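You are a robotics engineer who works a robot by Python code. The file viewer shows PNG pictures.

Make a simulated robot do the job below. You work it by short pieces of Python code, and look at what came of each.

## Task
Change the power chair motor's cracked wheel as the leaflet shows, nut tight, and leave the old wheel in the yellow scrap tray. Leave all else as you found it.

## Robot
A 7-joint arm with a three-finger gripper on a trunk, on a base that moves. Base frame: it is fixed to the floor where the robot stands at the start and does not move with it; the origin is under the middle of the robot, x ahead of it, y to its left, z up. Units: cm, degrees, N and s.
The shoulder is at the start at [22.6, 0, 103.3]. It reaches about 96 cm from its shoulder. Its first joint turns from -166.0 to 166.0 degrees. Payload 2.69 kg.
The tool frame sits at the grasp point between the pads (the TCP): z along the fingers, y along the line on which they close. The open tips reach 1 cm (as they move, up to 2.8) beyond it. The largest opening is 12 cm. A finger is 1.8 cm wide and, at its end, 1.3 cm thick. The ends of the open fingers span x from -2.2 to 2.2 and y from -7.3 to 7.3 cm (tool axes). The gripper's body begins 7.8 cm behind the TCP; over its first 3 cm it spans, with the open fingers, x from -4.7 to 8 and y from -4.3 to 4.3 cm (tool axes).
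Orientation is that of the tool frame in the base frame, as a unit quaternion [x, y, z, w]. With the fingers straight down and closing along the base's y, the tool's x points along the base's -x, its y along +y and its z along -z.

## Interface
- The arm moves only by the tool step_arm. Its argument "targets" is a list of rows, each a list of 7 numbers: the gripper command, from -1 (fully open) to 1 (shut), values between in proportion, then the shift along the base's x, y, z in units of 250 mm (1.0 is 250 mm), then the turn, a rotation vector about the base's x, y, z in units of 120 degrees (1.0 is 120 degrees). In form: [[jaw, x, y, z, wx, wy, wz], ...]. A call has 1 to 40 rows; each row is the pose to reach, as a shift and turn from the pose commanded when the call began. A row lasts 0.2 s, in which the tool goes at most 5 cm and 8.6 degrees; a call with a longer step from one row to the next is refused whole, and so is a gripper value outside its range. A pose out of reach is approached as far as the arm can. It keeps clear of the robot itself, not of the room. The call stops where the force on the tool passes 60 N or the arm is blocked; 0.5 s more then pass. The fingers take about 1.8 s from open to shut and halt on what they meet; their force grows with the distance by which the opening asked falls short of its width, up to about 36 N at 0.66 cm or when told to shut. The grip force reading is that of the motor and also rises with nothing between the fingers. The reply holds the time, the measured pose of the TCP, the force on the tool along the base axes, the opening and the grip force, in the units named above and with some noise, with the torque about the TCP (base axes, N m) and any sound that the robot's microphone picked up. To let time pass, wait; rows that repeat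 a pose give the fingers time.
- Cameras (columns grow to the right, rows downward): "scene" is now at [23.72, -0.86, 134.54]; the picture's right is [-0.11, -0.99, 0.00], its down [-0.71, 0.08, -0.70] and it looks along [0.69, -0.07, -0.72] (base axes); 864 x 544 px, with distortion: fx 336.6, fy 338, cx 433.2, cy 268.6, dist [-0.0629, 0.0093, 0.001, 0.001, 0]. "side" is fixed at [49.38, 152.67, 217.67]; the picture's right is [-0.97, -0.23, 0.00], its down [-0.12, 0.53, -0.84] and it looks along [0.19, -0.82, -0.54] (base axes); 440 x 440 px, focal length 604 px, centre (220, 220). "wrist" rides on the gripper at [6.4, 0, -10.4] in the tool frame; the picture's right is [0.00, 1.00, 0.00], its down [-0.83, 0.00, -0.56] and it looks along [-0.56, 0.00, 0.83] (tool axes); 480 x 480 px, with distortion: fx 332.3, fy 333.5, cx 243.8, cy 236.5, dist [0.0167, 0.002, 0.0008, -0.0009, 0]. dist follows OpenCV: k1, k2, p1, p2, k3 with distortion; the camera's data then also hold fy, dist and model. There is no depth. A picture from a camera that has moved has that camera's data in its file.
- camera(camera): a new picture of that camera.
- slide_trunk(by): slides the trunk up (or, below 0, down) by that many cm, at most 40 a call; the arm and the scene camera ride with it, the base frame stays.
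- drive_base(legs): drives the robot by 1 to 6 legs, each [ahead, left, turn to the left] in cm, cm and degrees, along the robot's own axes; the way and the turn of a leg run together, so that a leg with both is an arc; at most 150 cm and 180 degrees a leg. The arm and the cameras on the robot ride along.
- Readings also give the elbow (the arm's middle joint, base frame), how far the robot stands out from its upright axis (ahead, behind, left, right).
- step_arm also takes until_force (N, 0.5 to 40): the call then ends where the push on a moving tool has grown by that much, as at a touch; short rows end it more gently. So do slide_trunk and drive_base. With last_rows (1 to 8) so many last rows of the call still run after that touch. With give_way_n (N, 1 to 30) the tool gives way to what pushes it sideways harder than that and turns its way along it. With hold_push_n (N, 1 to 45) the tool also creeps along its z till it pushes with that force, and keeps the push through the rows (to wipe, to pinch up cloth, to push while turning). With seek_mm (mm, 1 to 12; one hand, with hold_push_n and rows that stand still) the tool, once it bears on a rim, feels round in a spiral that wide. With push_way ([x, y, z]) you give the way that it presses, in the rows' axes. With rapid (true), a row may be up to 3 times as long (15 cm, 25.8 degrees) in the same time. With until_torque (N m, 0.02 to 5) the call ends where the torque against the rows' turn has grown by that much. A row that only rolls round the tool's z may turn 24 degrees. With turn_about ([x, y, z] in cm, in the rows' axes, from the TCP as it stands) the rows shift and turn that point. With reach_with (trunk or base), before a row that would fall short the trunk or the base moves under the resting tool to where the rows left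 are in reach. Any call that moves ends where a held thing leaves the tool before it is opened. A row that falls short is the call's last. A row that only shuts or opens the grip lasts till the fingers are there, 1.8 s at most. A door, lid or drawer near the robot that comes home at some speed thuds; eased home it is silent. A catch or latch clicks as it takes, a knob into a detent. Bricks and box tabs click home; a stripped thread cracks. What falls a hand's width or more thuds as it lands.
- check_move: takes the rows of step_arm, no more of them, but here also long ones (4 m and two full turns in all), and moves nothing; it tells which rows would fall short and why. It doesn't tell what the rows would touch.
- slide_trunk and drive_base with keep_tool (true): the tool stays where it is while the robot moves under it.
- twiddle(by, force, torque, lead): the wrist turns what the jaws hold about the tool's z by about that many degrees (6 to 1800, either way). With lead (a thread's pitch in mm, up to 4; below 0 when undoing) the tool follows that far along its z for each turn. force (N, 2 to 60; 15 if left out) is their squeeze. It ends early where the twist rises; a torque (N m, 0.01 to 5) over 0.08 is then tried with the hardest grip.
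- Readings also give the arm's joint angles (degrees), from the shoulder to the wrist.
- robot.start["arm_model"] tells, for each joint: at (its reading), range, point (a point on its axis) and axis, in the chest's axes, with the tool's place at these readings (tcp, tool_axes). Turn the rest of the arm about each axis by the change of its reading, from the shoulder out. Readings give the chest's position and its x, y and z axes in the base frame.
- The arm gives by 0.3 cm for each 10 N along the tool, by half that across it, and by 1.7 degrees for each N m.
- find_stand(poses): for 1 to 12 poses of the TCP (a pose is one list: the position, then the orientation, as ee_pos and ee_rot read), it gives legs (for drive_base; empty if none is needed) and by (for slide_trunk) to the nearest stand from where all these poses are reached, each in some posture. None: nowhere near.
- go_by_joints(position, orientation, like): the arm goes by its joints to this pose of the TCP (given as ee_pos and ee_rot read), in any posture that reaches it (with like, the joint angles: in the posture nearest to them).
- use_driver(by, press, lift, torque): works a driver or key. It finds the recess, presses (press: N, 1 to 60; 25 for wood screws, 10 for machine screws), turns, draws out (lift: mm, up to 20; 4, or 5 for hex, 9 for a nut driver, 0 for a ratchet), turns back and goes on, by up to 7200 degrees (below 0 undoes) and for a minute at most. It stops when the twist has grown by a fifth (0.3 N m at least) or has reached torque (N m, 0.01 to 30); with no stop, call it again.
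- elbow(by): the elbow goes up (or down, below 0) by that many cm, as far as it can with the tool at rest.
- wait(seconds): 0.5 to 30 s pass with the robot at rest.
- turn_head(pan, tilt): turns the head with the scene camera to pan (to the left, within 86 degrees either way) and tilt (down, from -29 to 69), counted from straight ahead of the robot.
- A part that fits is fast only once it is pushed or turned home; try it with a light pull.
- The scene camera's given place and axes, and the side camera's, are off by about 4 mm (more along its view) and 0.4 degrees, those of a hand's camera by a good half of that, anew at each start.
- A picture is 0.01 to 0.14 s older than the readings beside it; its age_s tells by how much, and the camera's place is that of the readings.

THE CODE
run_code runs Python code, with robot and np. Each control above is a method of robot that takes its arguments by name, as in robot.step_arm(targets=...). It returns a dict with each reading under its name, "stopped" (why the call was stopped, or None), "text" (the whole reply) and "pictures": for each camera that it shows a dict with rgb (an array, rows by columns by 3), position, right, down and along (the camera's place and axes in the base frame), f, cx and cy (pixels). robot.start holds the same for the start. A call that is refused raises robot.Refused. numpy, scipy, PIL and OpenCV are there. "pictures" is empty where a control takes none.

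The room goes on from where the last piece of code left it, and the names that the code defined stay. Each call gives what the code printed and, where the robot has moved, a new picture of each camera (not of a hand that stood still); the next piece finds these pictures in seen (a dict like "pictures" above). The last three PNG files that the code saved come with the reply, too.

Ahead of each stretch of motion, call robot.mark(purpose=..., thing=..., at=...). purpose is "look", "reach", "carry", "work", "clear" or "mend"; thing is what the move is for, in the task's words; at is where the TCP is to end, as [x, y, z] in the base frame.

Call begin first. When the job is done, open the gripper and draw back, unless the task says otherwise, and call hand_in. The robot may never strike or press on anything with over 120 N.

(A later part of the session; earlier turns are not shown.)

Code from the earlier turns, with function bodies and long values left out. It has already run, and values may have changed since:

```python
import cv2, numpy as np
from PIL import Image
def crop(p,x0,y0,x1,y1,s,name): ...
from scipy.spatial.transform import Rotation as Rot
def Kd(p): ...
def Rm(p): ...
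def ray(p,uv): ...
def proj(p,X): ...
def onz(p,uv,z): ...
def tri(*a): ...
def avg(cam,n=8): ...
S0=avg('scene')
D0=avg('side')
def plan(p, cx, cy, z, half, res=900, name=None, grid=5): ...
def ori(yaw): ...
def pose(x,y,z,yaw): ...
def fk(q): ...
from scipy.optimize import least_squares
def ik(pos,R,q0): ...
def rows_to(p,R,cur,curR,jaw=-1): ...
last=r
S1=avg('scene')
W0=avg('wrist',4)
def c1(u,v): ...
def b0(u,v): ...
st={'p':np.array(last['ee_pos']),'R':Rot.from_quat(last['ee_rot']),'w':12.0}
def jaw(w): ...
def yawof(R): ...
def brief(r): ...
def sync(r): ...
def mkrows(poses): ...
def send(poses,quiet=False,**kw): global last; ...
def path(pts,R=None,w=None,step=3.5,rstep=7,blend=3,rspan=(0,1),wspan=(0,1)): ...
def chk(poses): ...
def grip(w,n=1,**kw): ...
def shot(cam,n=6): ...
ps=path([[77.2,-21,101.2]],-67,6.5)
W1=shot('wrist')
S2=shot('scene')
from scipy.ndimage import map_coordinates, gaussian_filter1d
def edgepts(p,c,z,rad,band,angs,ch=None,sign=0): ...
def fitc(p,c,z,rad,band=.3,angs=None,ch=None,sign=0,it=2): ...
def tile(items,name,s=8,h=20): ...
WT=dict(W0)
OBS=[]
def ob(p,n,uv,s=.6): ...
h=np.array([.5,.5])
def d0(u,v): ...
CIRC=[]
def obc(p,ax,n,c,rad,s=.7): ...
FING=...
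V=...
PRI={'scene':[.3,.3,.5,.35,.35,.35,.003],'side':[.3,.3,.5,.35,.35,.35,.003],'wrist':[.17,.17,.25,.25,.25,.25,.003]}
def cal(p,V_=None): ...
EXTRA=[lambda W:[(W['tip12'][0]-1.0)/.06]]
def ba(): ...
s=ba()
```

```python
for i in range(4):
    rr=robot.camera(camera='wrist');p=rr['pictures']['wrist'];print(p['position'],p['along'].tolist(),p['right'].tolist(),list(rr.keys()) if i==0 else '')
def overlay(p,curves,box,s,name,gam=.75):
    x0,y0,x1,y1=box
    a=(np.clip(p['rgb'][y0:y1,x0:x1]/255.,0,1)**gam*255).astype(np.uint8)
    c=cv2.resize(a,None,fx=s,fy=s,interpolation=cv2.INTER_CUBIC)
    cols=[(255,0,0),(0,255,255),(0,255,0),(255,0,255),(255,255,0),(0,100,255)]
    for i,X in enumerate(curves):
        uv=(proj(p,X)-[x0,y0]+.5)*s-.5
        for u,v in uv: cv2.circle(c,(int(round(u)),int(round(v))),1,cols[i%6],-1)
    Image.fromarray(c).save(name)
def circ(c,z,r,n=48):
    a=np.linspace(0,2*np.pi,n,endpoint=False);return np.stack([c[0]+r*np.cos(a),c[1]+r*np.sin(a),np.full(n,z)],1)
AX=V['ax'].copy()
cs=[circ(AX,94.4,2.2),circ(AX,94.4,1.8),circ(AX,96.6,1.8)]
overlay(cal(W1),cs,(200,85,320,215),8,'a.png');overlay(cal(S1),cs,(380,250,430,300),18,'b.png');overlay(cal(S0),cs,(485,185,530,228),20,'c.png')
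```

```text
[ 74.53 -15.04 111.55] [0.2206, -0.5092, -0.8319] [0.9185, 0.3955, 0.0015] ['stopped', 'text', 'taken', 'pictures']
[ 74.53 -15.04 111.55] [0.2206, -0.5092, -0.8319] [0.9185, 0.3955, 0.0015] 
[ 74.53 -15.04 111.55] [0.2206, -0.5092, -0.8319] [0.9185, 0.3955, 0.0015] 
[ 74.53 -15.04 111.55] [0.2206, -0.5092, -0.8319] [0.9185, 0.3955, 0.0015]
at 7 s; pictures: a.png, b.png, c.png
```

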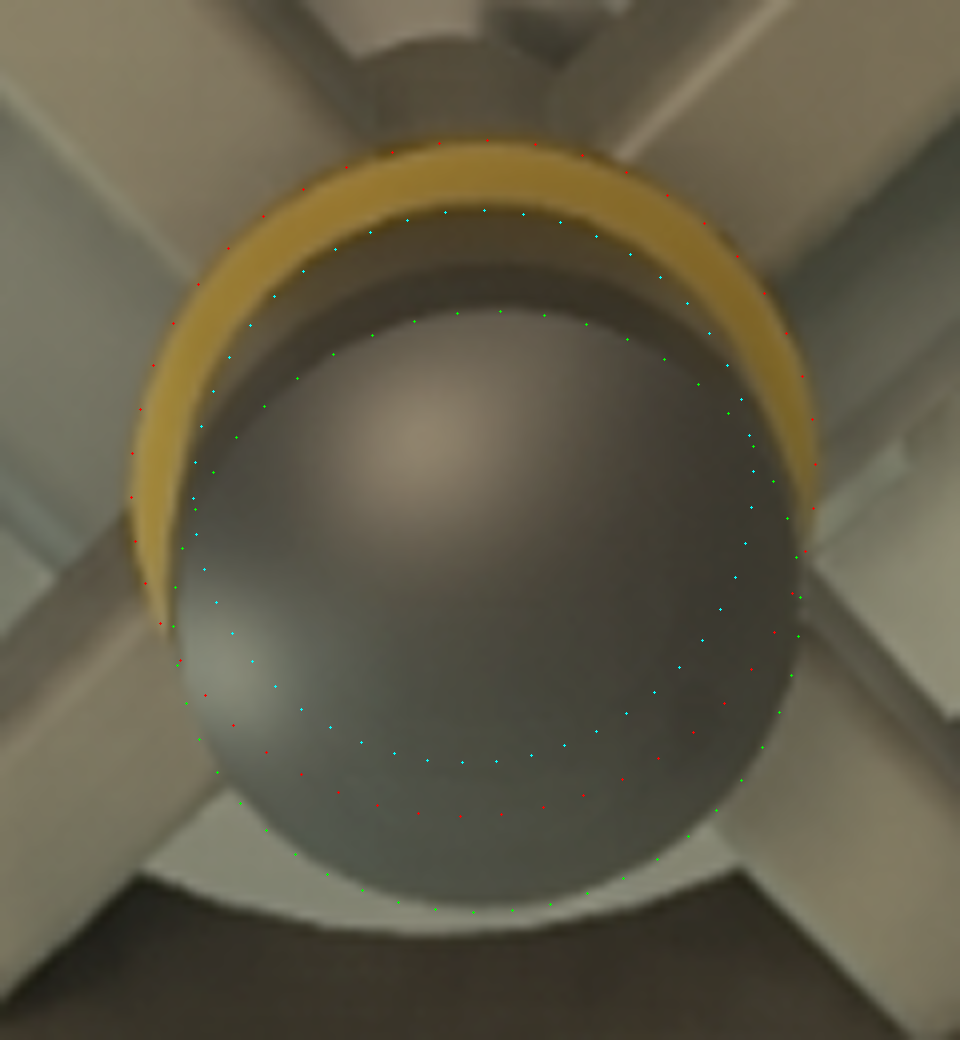

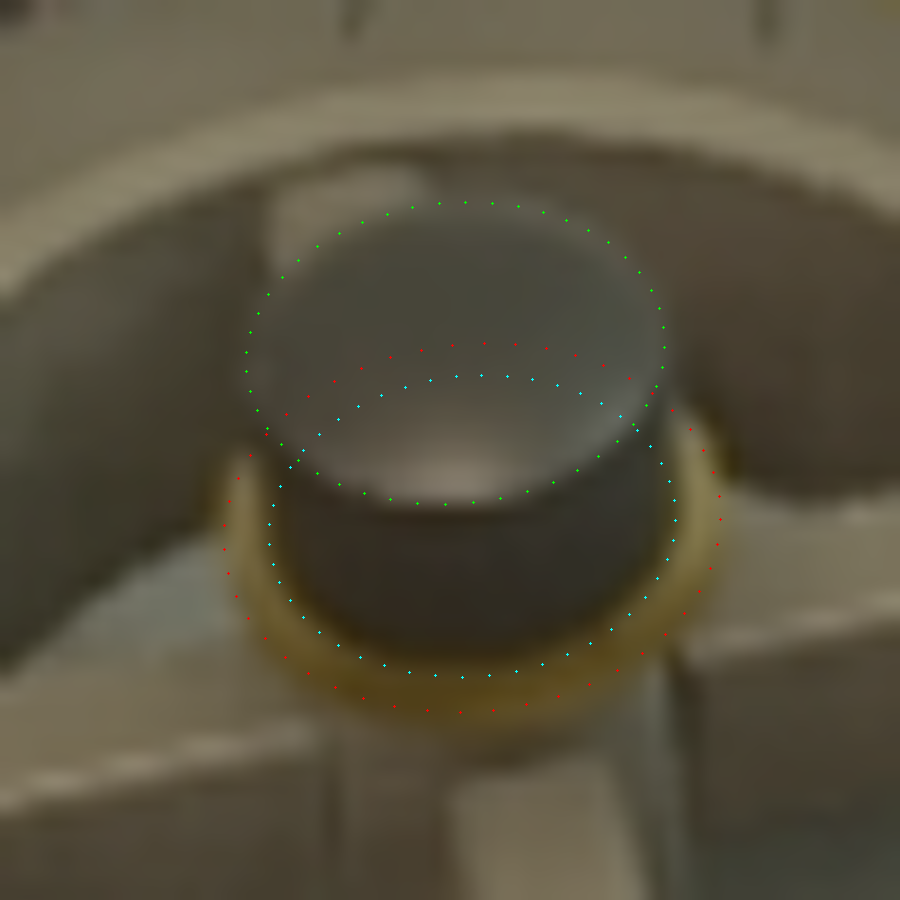

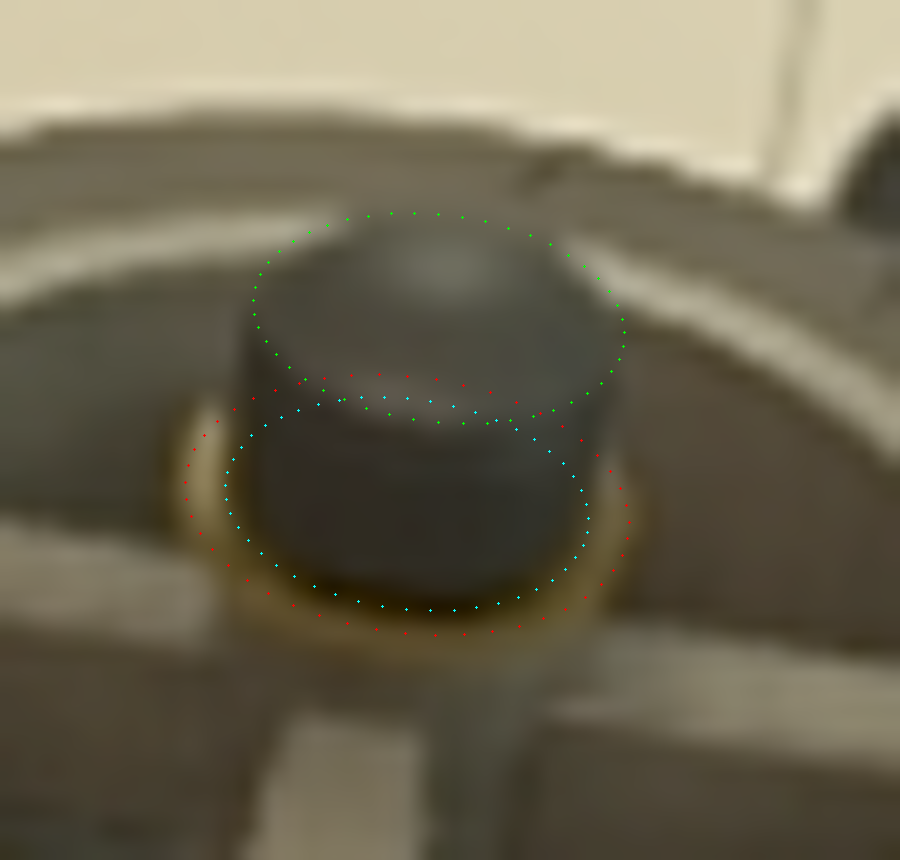

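```python
def A(z,d=(0,0)): return [AX[0]+d[0],AX[1]+d[1],z]
robot.mark(purpose='reach',thing='cap on the wheel nut',at=A(97.7))
send(path([A(99.6),A(97.7)],w=4.8,step=1.5))
grip(2.9)
W2=shot('wrist')
robot.mark(purpose='work',thing='cap on the wheel nut',at=A(101))
r=send(path([A(101)],step=.5),until_force=30)
W3=shot('wrist')
Image.fromarray(np.hstack([W2['rgb'],W3['rgb']])).save('a.png')
```

```text
t 8.6 p [77.5, -20.4, 97.68] yaw -67.2 zax [-0.001, -0.002] F [-0.8, -0.2, 0.4] T [-0.04, 0.01, 0.02] open 4.72 gf 0.0 q [-27.1, 109.5, 72.2, 118.3, -115.7, -95.5, -28.4] ["joints allow a turn about the tool's z of: [200.0, -150.0]"]
t 9.8 p [77.55, -20.38, 97.68] yaw -67.2 zax [0.002, -0.001] F [0.5, -0.2, 0.0] T [0.01, -0.04, 0.0] open 3.73 gf 34.6 q [-27.1, 109.5, 72.2, 118.2, -115.6, -95.6, -28.3] ['mean force: [0.45, 0.0, 0.15]', "joints allow a turn about the tool's z of: [200.0, -150.0]"]
t 11.9 p [77.59, -20.45, 101.05] yaw -67.0 zax [-0.001, -0.002] F [-1.2, -0.2, 0.6] T [-0.02, 0.01, -0.02] open 3.73 gf 35.0 q [-26.5, 111.2, 68.8, 115.3, -118.5, -98.6, -27.8] ["joints allow a turn about the tool's z of: [200.0, -150.0]", 'heard: pop']
at 12 s; pictures: scene, wrist, side, a.png
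```

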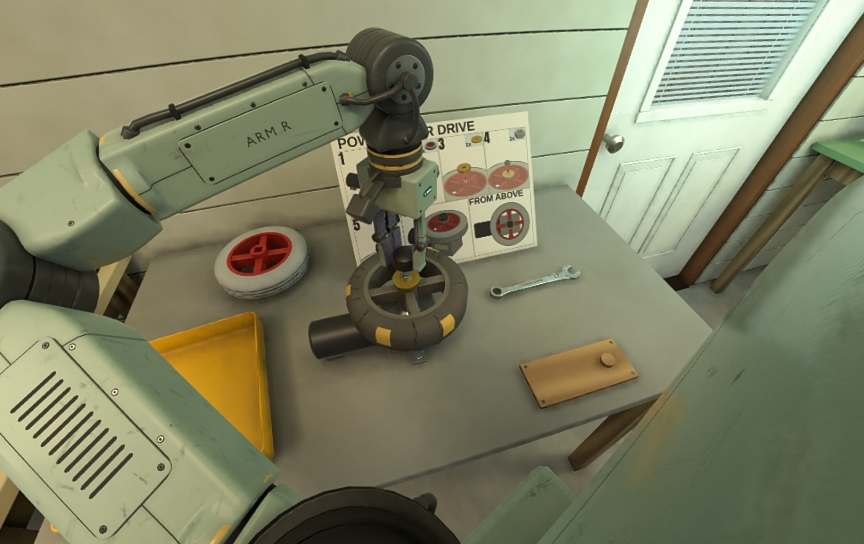

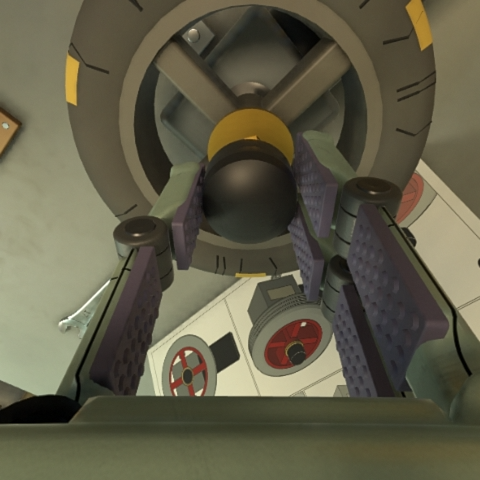

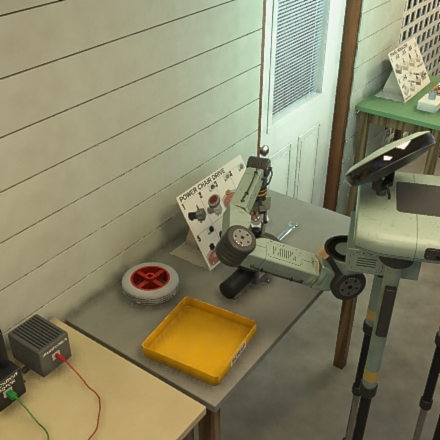

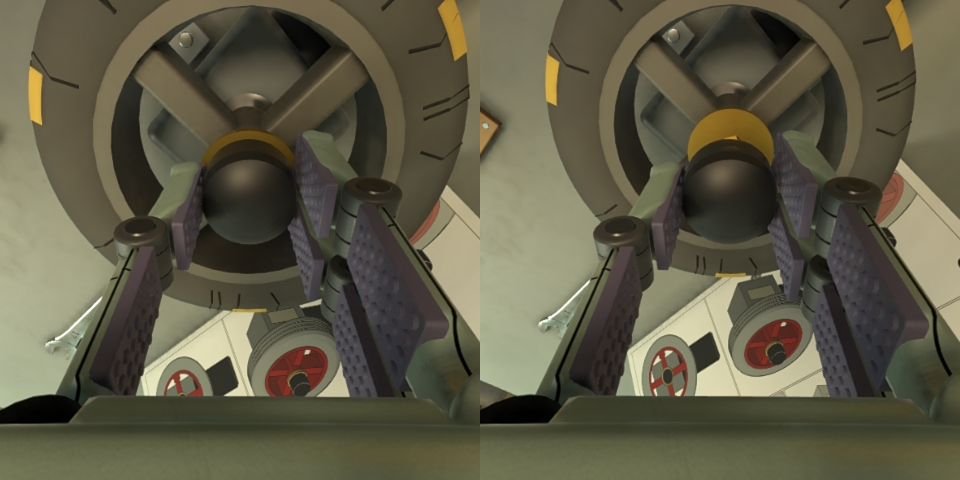

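```python
CAPP=np.array([54.7,-32.7])
ps=path([[CAPP[0]+5,CAPP[1]+2.5,100],[*CAPP,92],[*CAPP,85]],-100,blend=6);chk(ps)
robot.mark(purpose='carry',thing='cap, to the wooden board',at=[*CAPP,84])
send(ps)
W4=shot('wrist')
r=send(path([[*CAPP,83.4]],step=.15),until_force=3)
W5=shot('wrist');S3=shot('scene',12)
crop(S3,385,258,425,298,24,'a.png');crop(W5,0,0,480,480,2,'b.png')
```

```text
13 every row is in reach
t 15.1 p [54.7, -32.72, 84.91] yaw -100.0 zax [-0.002, -0.001] F [1.1, 0.0, 0.4] T [0.01, -0.01, -0.04] open 3.73 gf 34.7 q [11.2, 102.1, 86.8, 129.4, -101.5, -84.7, -40.4] ["joints allow a turn about the tool's z of: [210.0, -130.0]"]
STOP stopped in row 12: the force on the tool changed by as much as was asked; the commanded pose now lies on the row's line, as far along as the tool got
t 18.0 p [54.74, -32.51, 83.61] yaw -99.9 zax [-0.002, -0.001] F [0.0, -0.3, 1.1] T [-0.03, -0.02, 0.01] open 3.73 gf 34.4 q [11.3, 101.2, 88.4, 129.8, -99.7, -84.0, -40.8] ["joints allow a turn about the tool's z of: [210.0, -130.0]", "stopped in row 12: the force on the tool changed by as much as was asked; the commanded pose now lies on the row's line, as far along as the tool got"]
at 18 s; pictures: scene, wrist, side, a.png, b.png
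```

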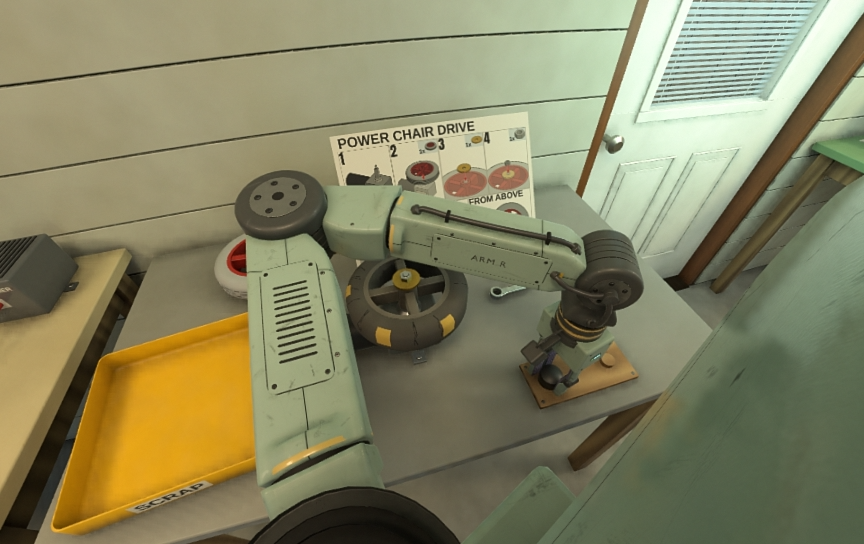

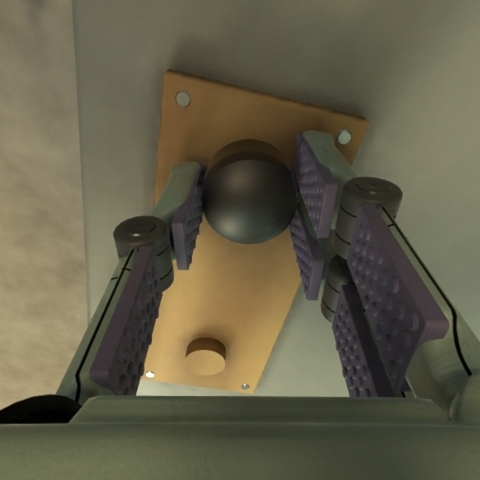

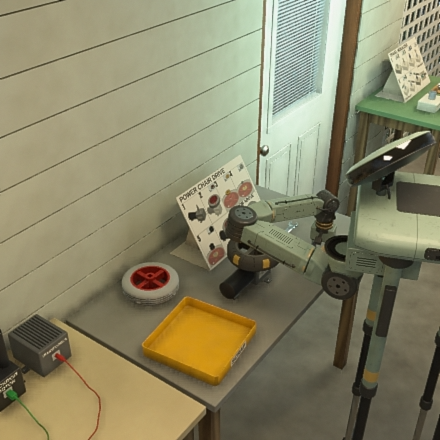

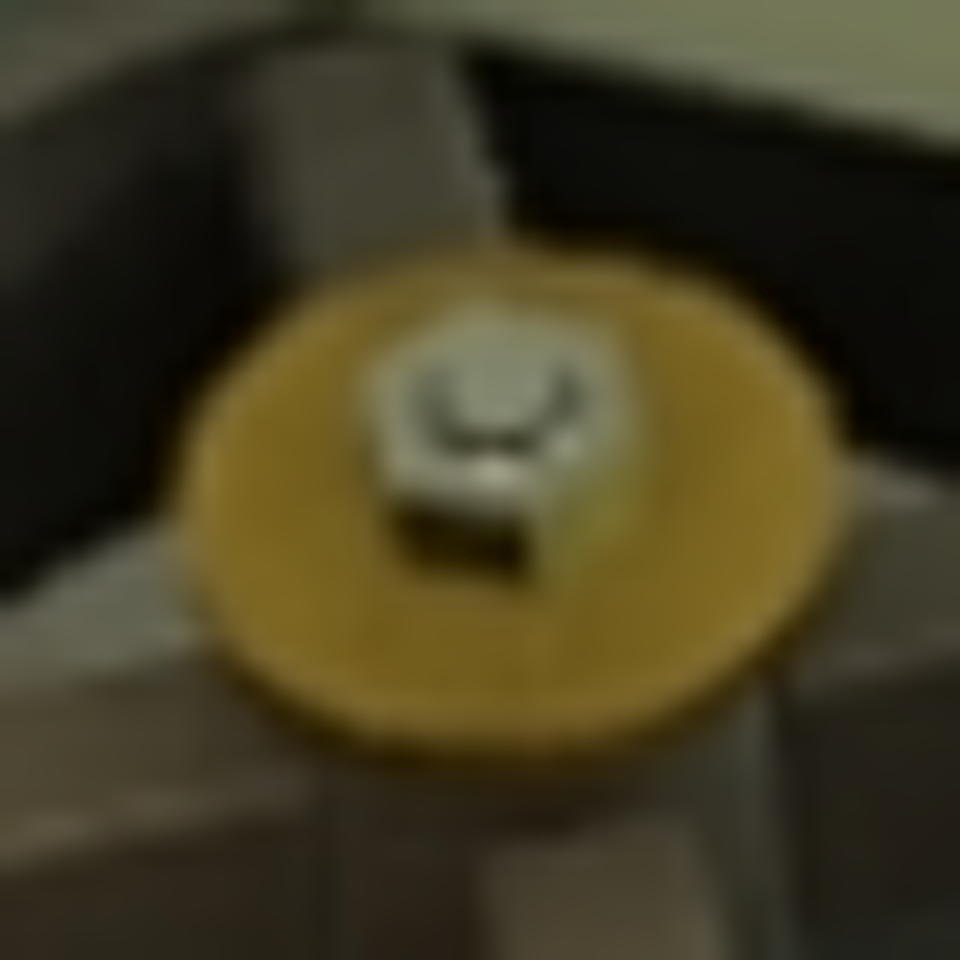

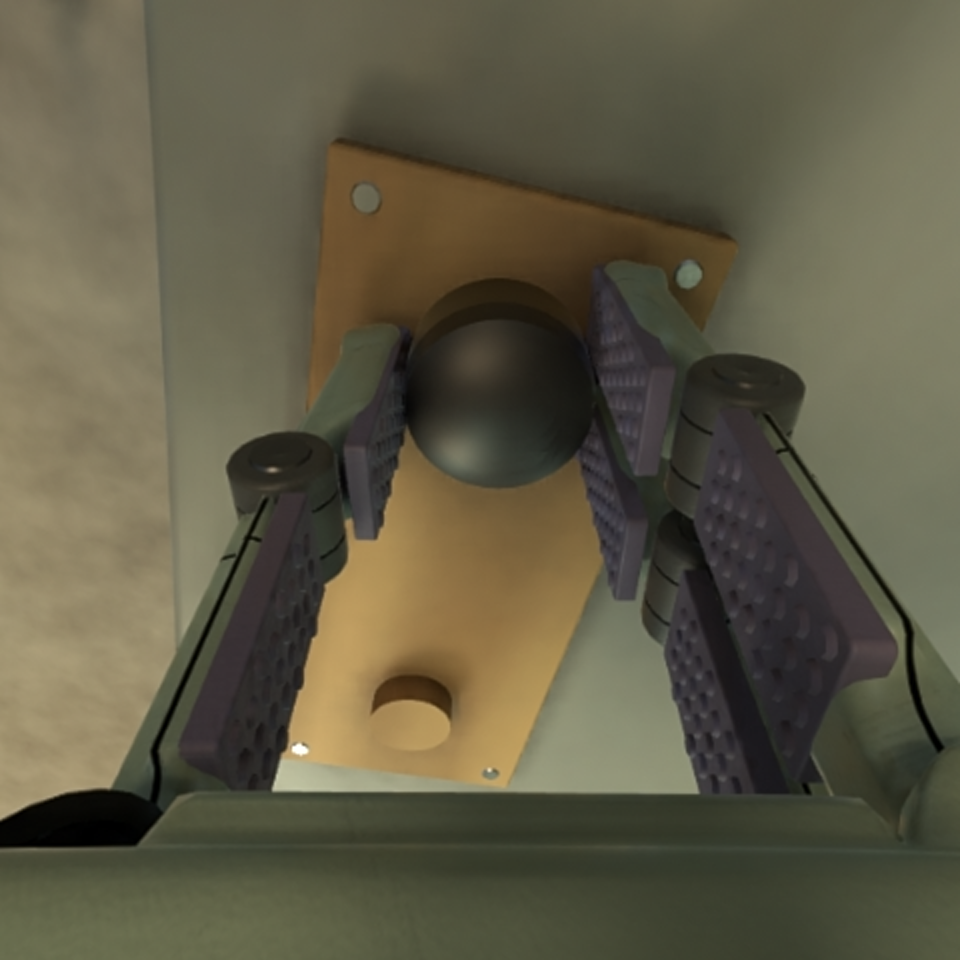

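```python
st['p']=np.array([*CAPP,83.61]);st['R']=ori(-100)
def send(poses,quiet=False,**kw):
    global last
    p0,R0_=st['p'].copy(),st['R']
    r=robot.step_arm(targets=mkrows(poses),**kw);last=r
    if r['stopped']:
        import re
        m=re.search(r'row (\d+)',r['stopped'])
        if m and "row's line" in r['stopped']:
            k=int(m.group(1));seq=[(p0,R0_)]+[(np.array(p,float),R) for p,R,_ in poses[:k]]
            mp,mR=np.array(r['ee_pos']),Rot.from_quat(r['ee_rot']);best=None
            for (a,Ra),(b,Rb) in zip(seq[:-1],seq[1:]):
                rv=(Rb*Ra.inv()).as_rotvec()
                for t in np.linspace(0,1,41):
                    p=a+(b-a)*t;R=Rot.from_rotvec(rv*t)*Ra
                    d=np.sum((p-mp)**2)+(10*(R*mR.inv()).magnitude())**2
                    if best is None or d<best[0]: best=(d,p,R)
            st['p'],st['R']=best[1],best[2]
        else: sync(r)
    else: st['p']=np.array(poses[-1][0],float);st['R']=poses[-1][1]
    st['w']=poses[-1][2]
    if not quiet: brief(r)
    return r
for n,uv in [('screw3',(366,198)),('screw1',(689,274)),('screw4',(300,748.5)),('screw2',(490.5,773)),('boss',(411,724.5))]: ob(W5,n,(np.array(uv)+.5)/2-.5,.8)
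for W in (W2,W3):
    obc(W,'ax','rimin',*( (lambda c,r:(c,r))(*fitc(W,onz(W,proj(cal(W),A(93.23))[0],93.23),93.23,6.33,.3,sign=1))))
s=ba();AX=V['ax'].copy()
def hexa(c,z,af,ang,n=8):
    r=af/2/np.cos(np.pi/6);a=np.radians(ang+np.arange(7)*60);Pn=np.stack([c[0]+r*np.cos(a),c[1]+r*np.sin(a),np.full(7,z)],1)
    return np.concatenate([np.linspace(Pn[i],Pn[i+1],n,endpoint=False) for i in range(6)])
plan(cal(S3),AX[0],AX[1],95.2,3,900,'a.png',1)
plan(cal(S1),70.5,-48.5,80.6,13,1040,'b.png',2)
plan(cal(S0),70.5,-48.5,80.6,13,1040,'c.png',2)
```

```text
circle [77.666, -20.047, 6.353] z 93.23 n 86 med 0.01
circle [77.594, -20.074, 6.339] z 93.23 n 85 med 0.008
ax [77.578, -20.515] [0.03 0.03]
rimin [93.217, 6.215] [0.1  0.03]
rimout [93.222, 6.97] [0.1  0.03]
tip12 [0.984] [0.06]
tip66 [2.538] [0.08]
scene [-0.293, 0.128, 0.518, 0.192, -0.242, 0.321, 0.001] [0.16 0.14 0.2  0.13 0.15 0.08 0.  ]
side [-0.003, 0.075, 0.001, -0.129, -0.014, -0.215, -0.0] [0.29 0.29 0.48 0.08 0.08 0.24 0.  ]
wrist [-0.266, 0.212, 0.573, -0.098, 0.212, -0.039, -0.0] [0.05 0.05 0.07 0.14 0.19 0.11 0.  ]
screw3 [52.857, -28.97, 80.646] [0.04 0.04 0.17]
screw4 [46.218, -45.011, 80.667] [0.06 0.13 0.13]
leafTL [107.353, -24.188, 106.345] [0.35 0.18 0.2 ]
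screw1 [58.784, -31.405, 80.661] [0.04 0.06 0.16]
boss [50.399, -43.312, 81.477] [0.05 0.14 0.14]
screw2 [52.13, -47.427, 80.669] [0.05 0.17 0.15]
ring0 [73.836, -39.531, 80.891] [0.38 0.39 0.54]
leafBR [78.052, -57.752, 80.243] [0.17 0.31 0.29]
leafTR [91.696, -62.7, 106.404] [0.36 0.44 0.23]
foot [71.805, -18.164, 80.436] [0.1  0.08 0.2 ]
rms 0.4891421356645775 max 2.2937163198866655
at 18 s; pictures: a.png, b.png, c.png
```

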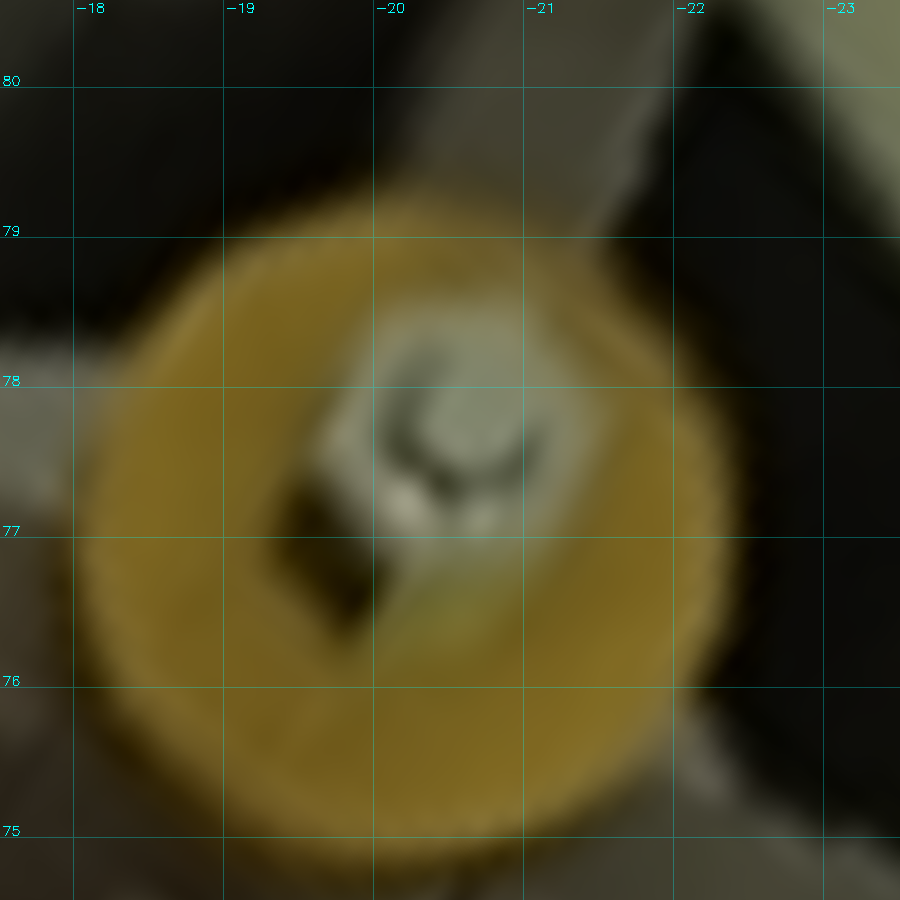

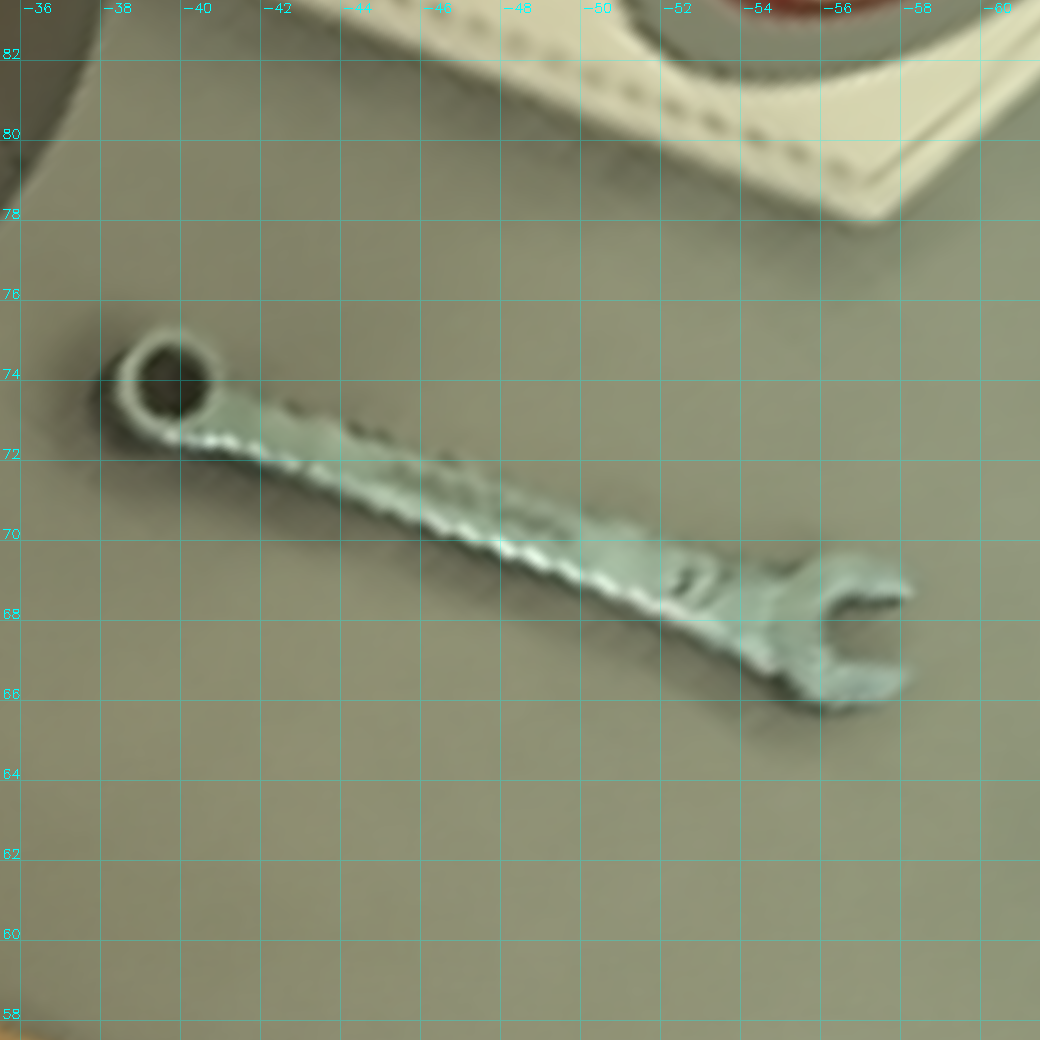

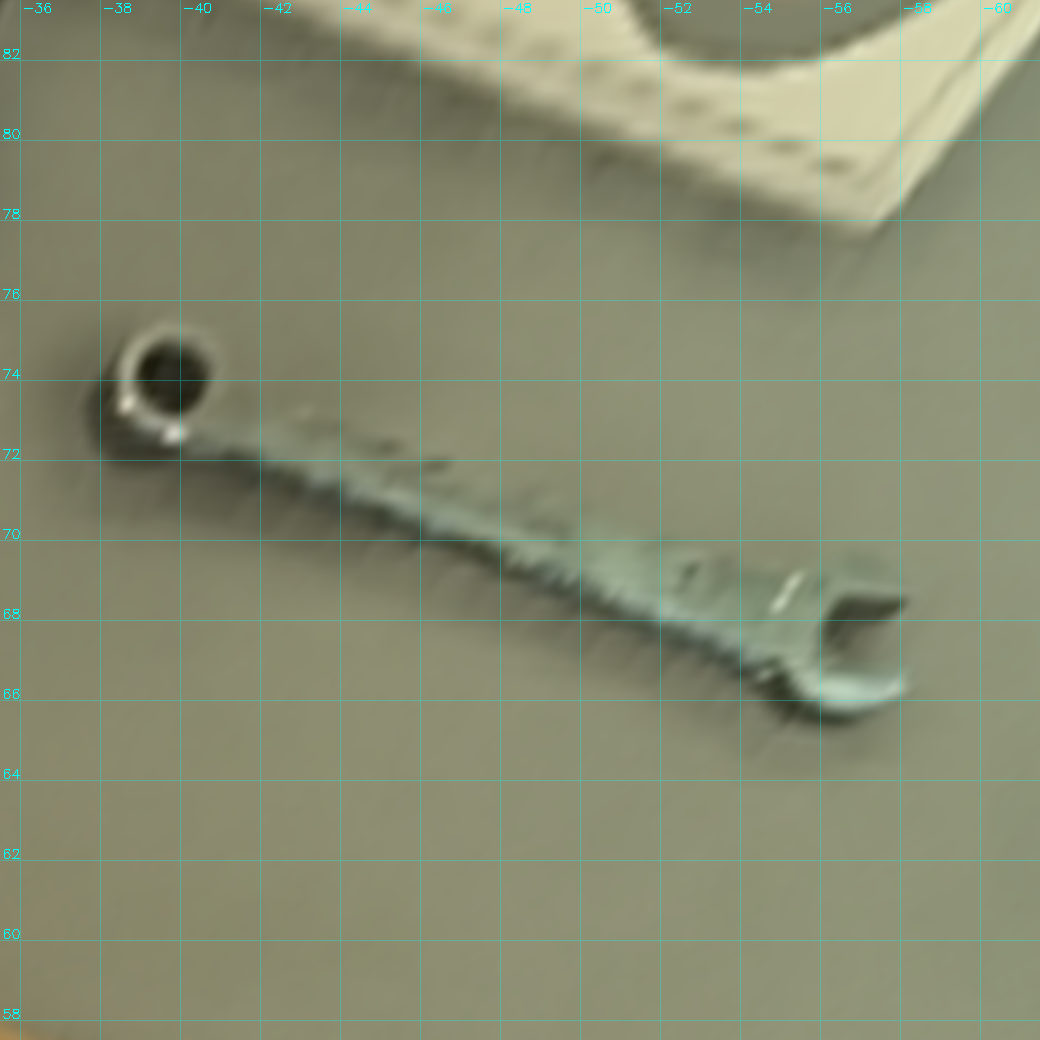

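```python
def U(a): return np.array([np.cos(np.radians(a)),np.sin(np.radians(a))])
SG=np.array([73.8,-39.6])-9.5*U(70.4);print(SG)
ps=path([[*CAPP,90],[*SG,90],[*SG,86.5]],70.4,4,rstep=8.4,rspan=(.12,1),wspan=(.3,1));chk(ps)
chk([([*CAPP,90],ori(-100),4),([*SG,90],ori(70.4),4),([*SG,83],ori(70.4),4),([*SG,100],ori(60),4),([*(AX-9.5*U(30)),100],ori(30),4),([*(AX-9.5*U(30)),97.3],ori(30),4),([*(AX-9.5*U(70)),97.3],ori(70),4)])
CH=np.array([36.35,3.1,103.32])
for p,y in (([*SG,83],70.4),([*(AX-9.5*U(0)),97.3],0),([*(AX-9.5*U(30)),97.3],30),([*(AX-9.5*U(60)),97.3],60)):
    print(ik(np.array(p)-CH,ori(y),np.array([11,105,80,110,-100,-90,-150.])))
```

```text
[ 70.61 -48.55]
26 every row is in reach
7 every row is in reach
(array([  26.34,  116.11,  115.27,   86.81, -119.57,  -69.01, -172.  ]), np.float64(0.000781280518271312))
(array([ -17.45,   95.68,   61.03,  130.47, -114.03, -107.6 , -118.27]), np.float64(0.00017484074755994377))
(array([ -13.36,  102.74,   67.55,  123.09, -113.29, -101.04, -144.55]), np.float64(9.310296658091697e-05))
(array([ -10.84,  107.63,   73.65,  114.33, -112.91,  -96.87, -167.43]), np.float64(8.276434901906793e-05))
at 18 s; pictures: scene, wrist, side
```

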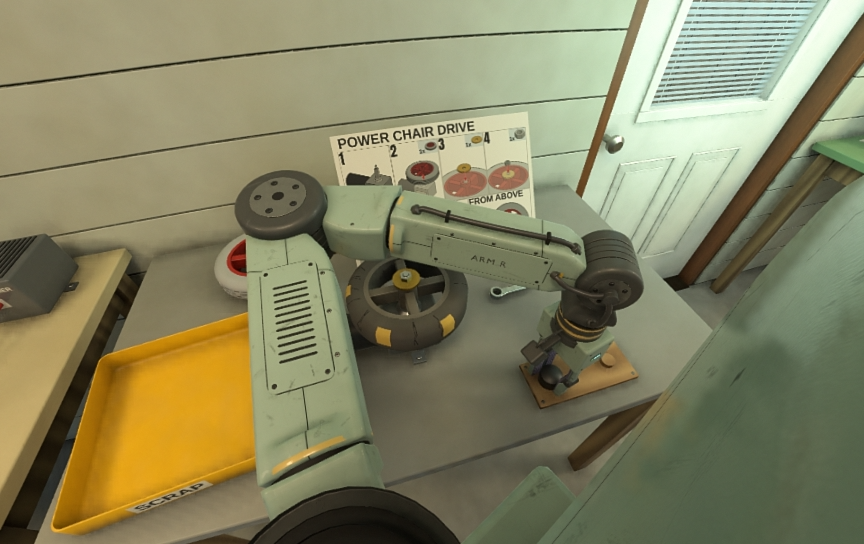

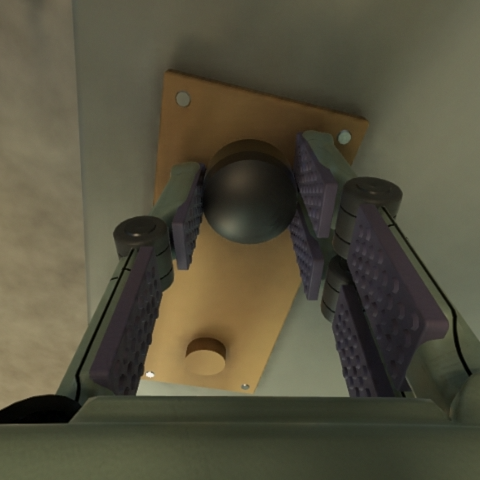

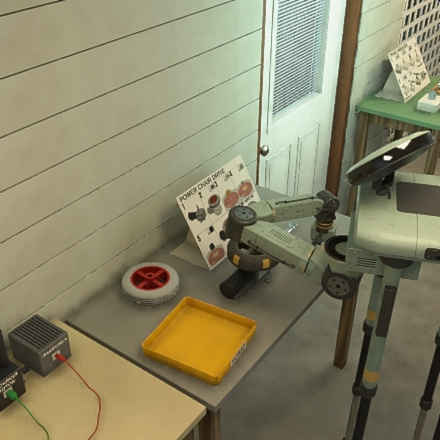

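```python
robot.mark(purpose='clear',thing='cap',at=list(st['p']))
grip(5.0)
W6=shot('wrist')
ps=path([[*CAPP,90],[*SG,90],[*SG,86]],70.4,3.6,rstep=8.4,rspan=(.1,1),wspan=(.3,.9))
robot.mark(purpose='reach',thing='spanner',at=[*SG,86])
send(ps)
W7=shot('wrist');S4=shot('scene')
crop(W7,130,60,370,400,3,'a.png');plan(cal(W7),70.5,-48.5,80.6,12,1080,'b.png',2)
```

```text
t 18.7 p [54.54, -32.72, 83.8] yaw -99.9 zax [-0.002, -0.001] F [0.0, 0.5, 0.0] T [0.01, -0.03, 0.02] open 5.01 gf 0.1 q [11.5, 101.2, 88.4, 129.7, -99.7, -84.0, -40.8] ['mean force: [-0.02, 0.16, -0.15]', "joints allow a turn about the tool's z of: [210.0, -130.0]"]
t 24.2 p [70.53, -48.33, 86.18] yaw 70.6 zax [0.006, -0.001] F [-0.5, -0.2, -0.9] T [0.01, 0.03, -0.02] open 3.67 gf 0.1 q [25.3, 117.7, 111.9, 86.6, -120.2, -72.5, -172.2] ["joints allow a turn about the tool's z of: [350.0, 0.0]"]
at 24 s; pictures: scene, wrist, side, a.png, b.png
```

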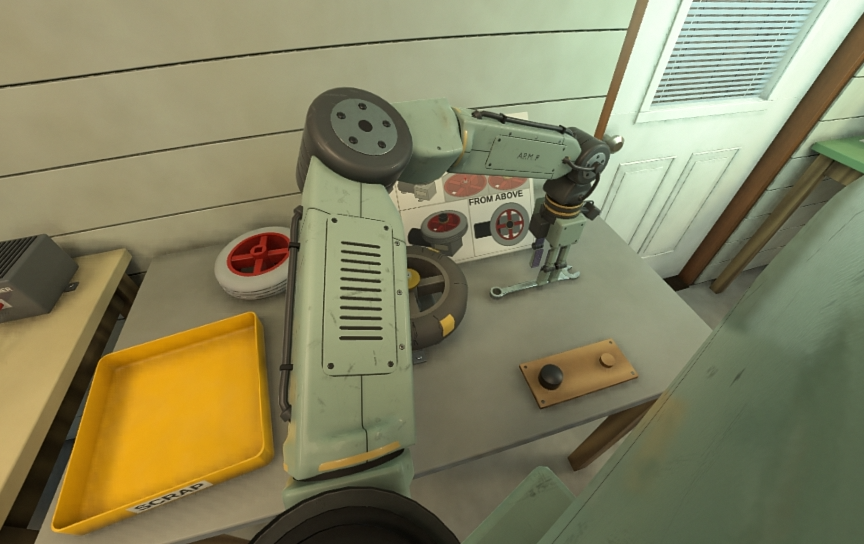

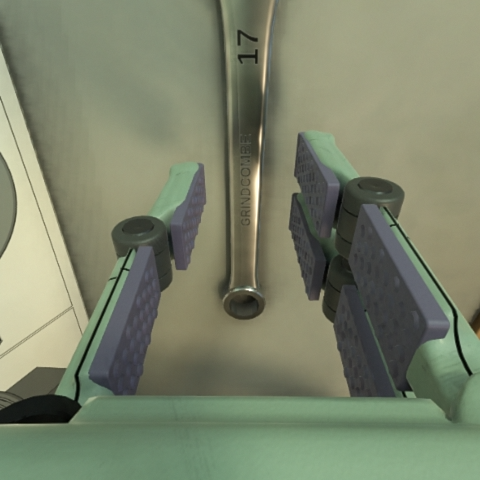

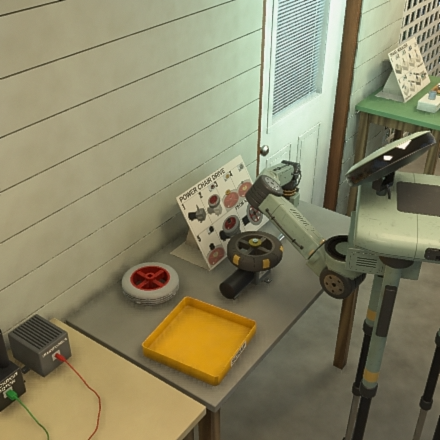

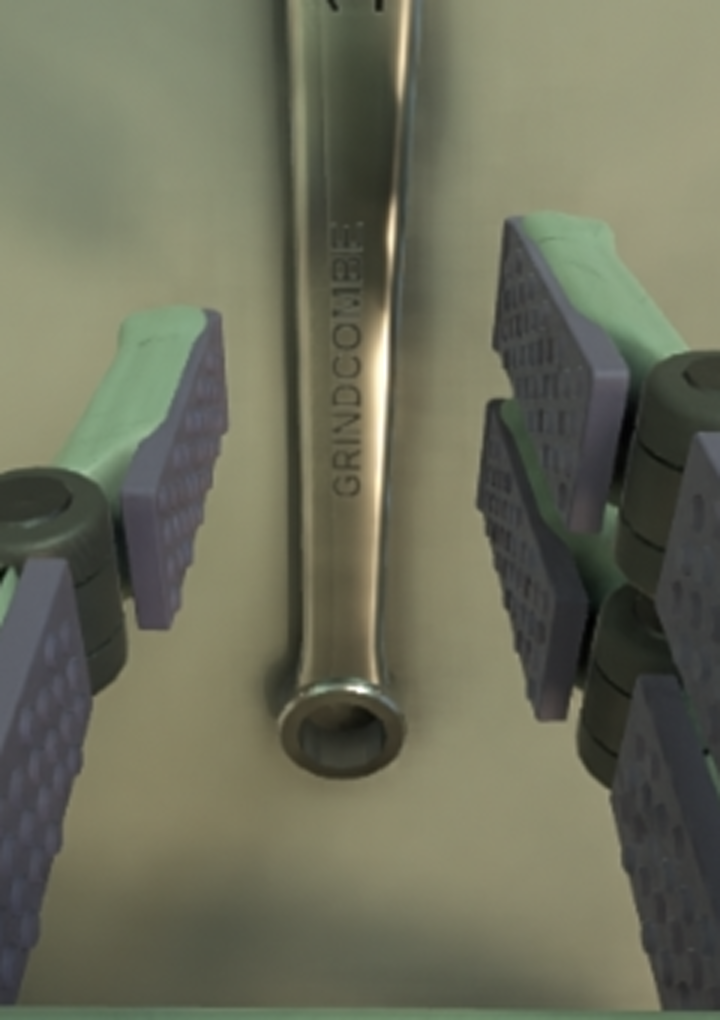

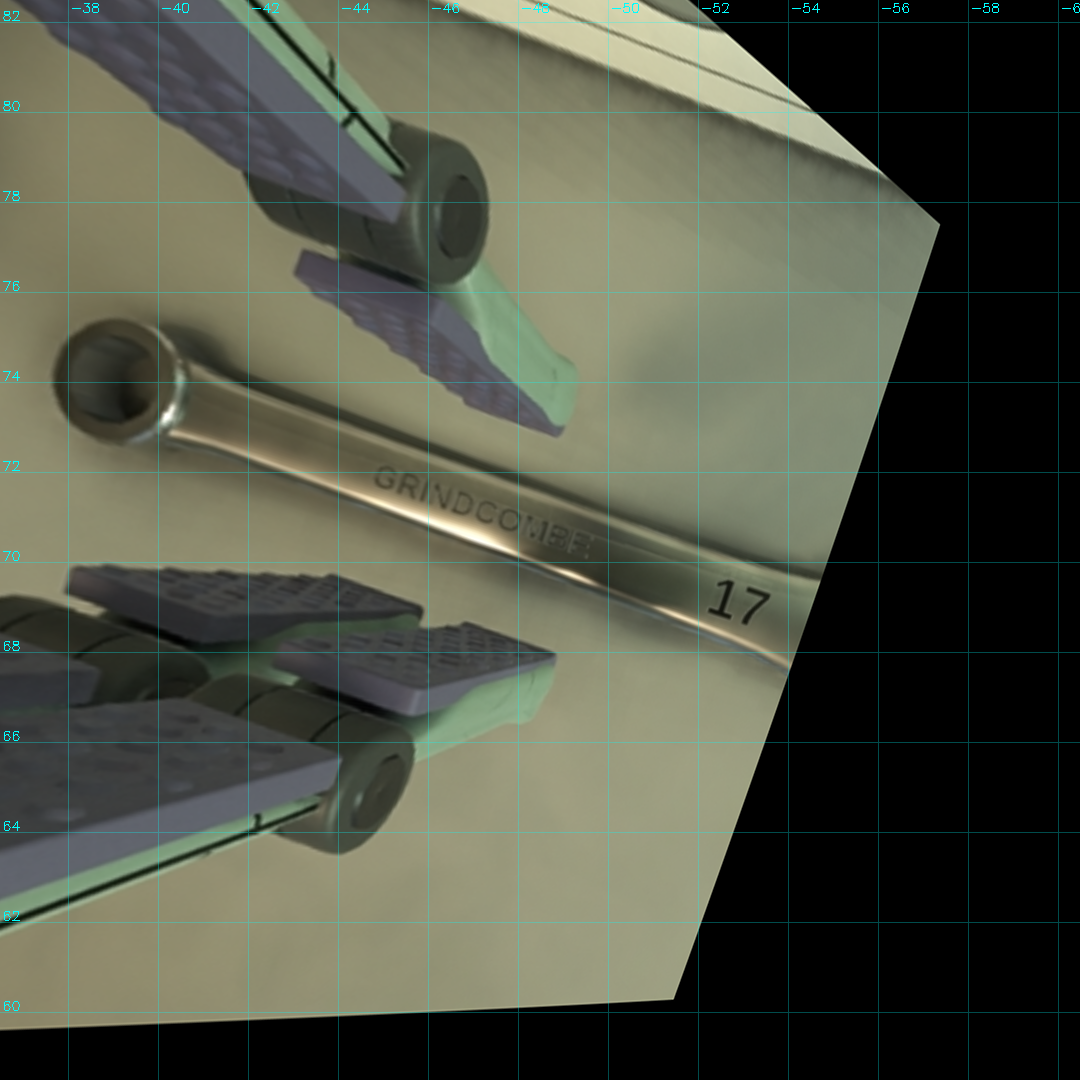

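```python
W7=shot('wrist',20)
def zoom(p,box,s,name,gam=.8):
    x0,y0,x1,y1=box;a=p['rgb'][y0:y1,x0:x1].astype(float);lo,hi=np.percentile(a,[.3,98.5])
    a=(np.clip((a-lo)/(hi-lo),0,1)**gam*255).astype(np.uint8)
    Image.fromarray(cv2.resize(a,None,fx=s,fy=s,interpolation=cv2.INTER_CUBIC)).save(name)
zoom(W7,(214,275,274,330),16,'a.png')
ob(W7,'ring0',(130+341.5/3-.5,60+735/3-.5))
ob(W7,'17',(247.5,47),2);ob(S1,'17',np.array(c1(533,152))-.5,.8)
s=ba()
plan(cal(W7),V['ring0'][0],V['ring0'][1],V['ring0'][2],2,800,'b.png',1)
overlay(cal(W7),[circ(V['ring0'],V['ring0'][2],1.33),circ(V['ring0'],V['ring0'][2],.93),circ(V['ring0'],V['ring0'][2]-1.1,.93)],(214,275,274,330),16,'c.png')
```

```text
ax [77.579, -20.501] [0.03 0.03]
rimin [93.233, 6.21] [0.1  0.03]
rimout [93.237, 6.965] [0.1  0.03]
tip12 [0.983] [0.06]
tip66 [2.541] [0.08]
scene [-0.271, 0.15, 0.498, 0.221, -0.281, 0.305, 0.001] [0.16 0.14 0.2  0.13 0.15 0.07 0.  ]
side [-0.001, 0.073, 0.003, -0.129, -0.019, -0.215, -0.0] [0.29 0.29 0.48 0.08 0.08 0.24 0.  ]
wrist [-0.275, 0.216, 0.573, -0.073, 0.259, -0.049, -0.0] [0.05 0.05 0.07 0.14 0.19 0.11 0.  ]
screw3 [52.866, -28.962, 80.674] [0.04 0.04 0.17]
screw4 [46.244, -44.986, 80.681] [0.06 0.13 0.13]
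leafTL [107.358, -24.15, 106.371] [0.35 0.18 0.2 ]
screw1 [58.794, -31.404, 80.649] [0.04 0.06 0.16]
boss [50.42, -43.282, 81.498] [0.05 0.14 0.14]
screw2 [52.151, -47.392, 80.689] [0.05 0.17 0.15]
ring0 [73.912, -39.465, 80.988] [0.05 0.07 0.11]
leafBR [78.079, -57.706, 80.264] [0.17 0.31 0.29]
leafTR [91.705, -62.646, 106.43] [0.36 0.44 0.23]
foot [71.814, -18.146, 80.454] [0.1  0.08 0.2 ]
17 [69.072, -52.91, 80.51] [0.08 0.07 0.26]
rms 0.4953367119189864 max 2.2920113749083315
at 24 s; pictures: a.png, b.png, c.png
```

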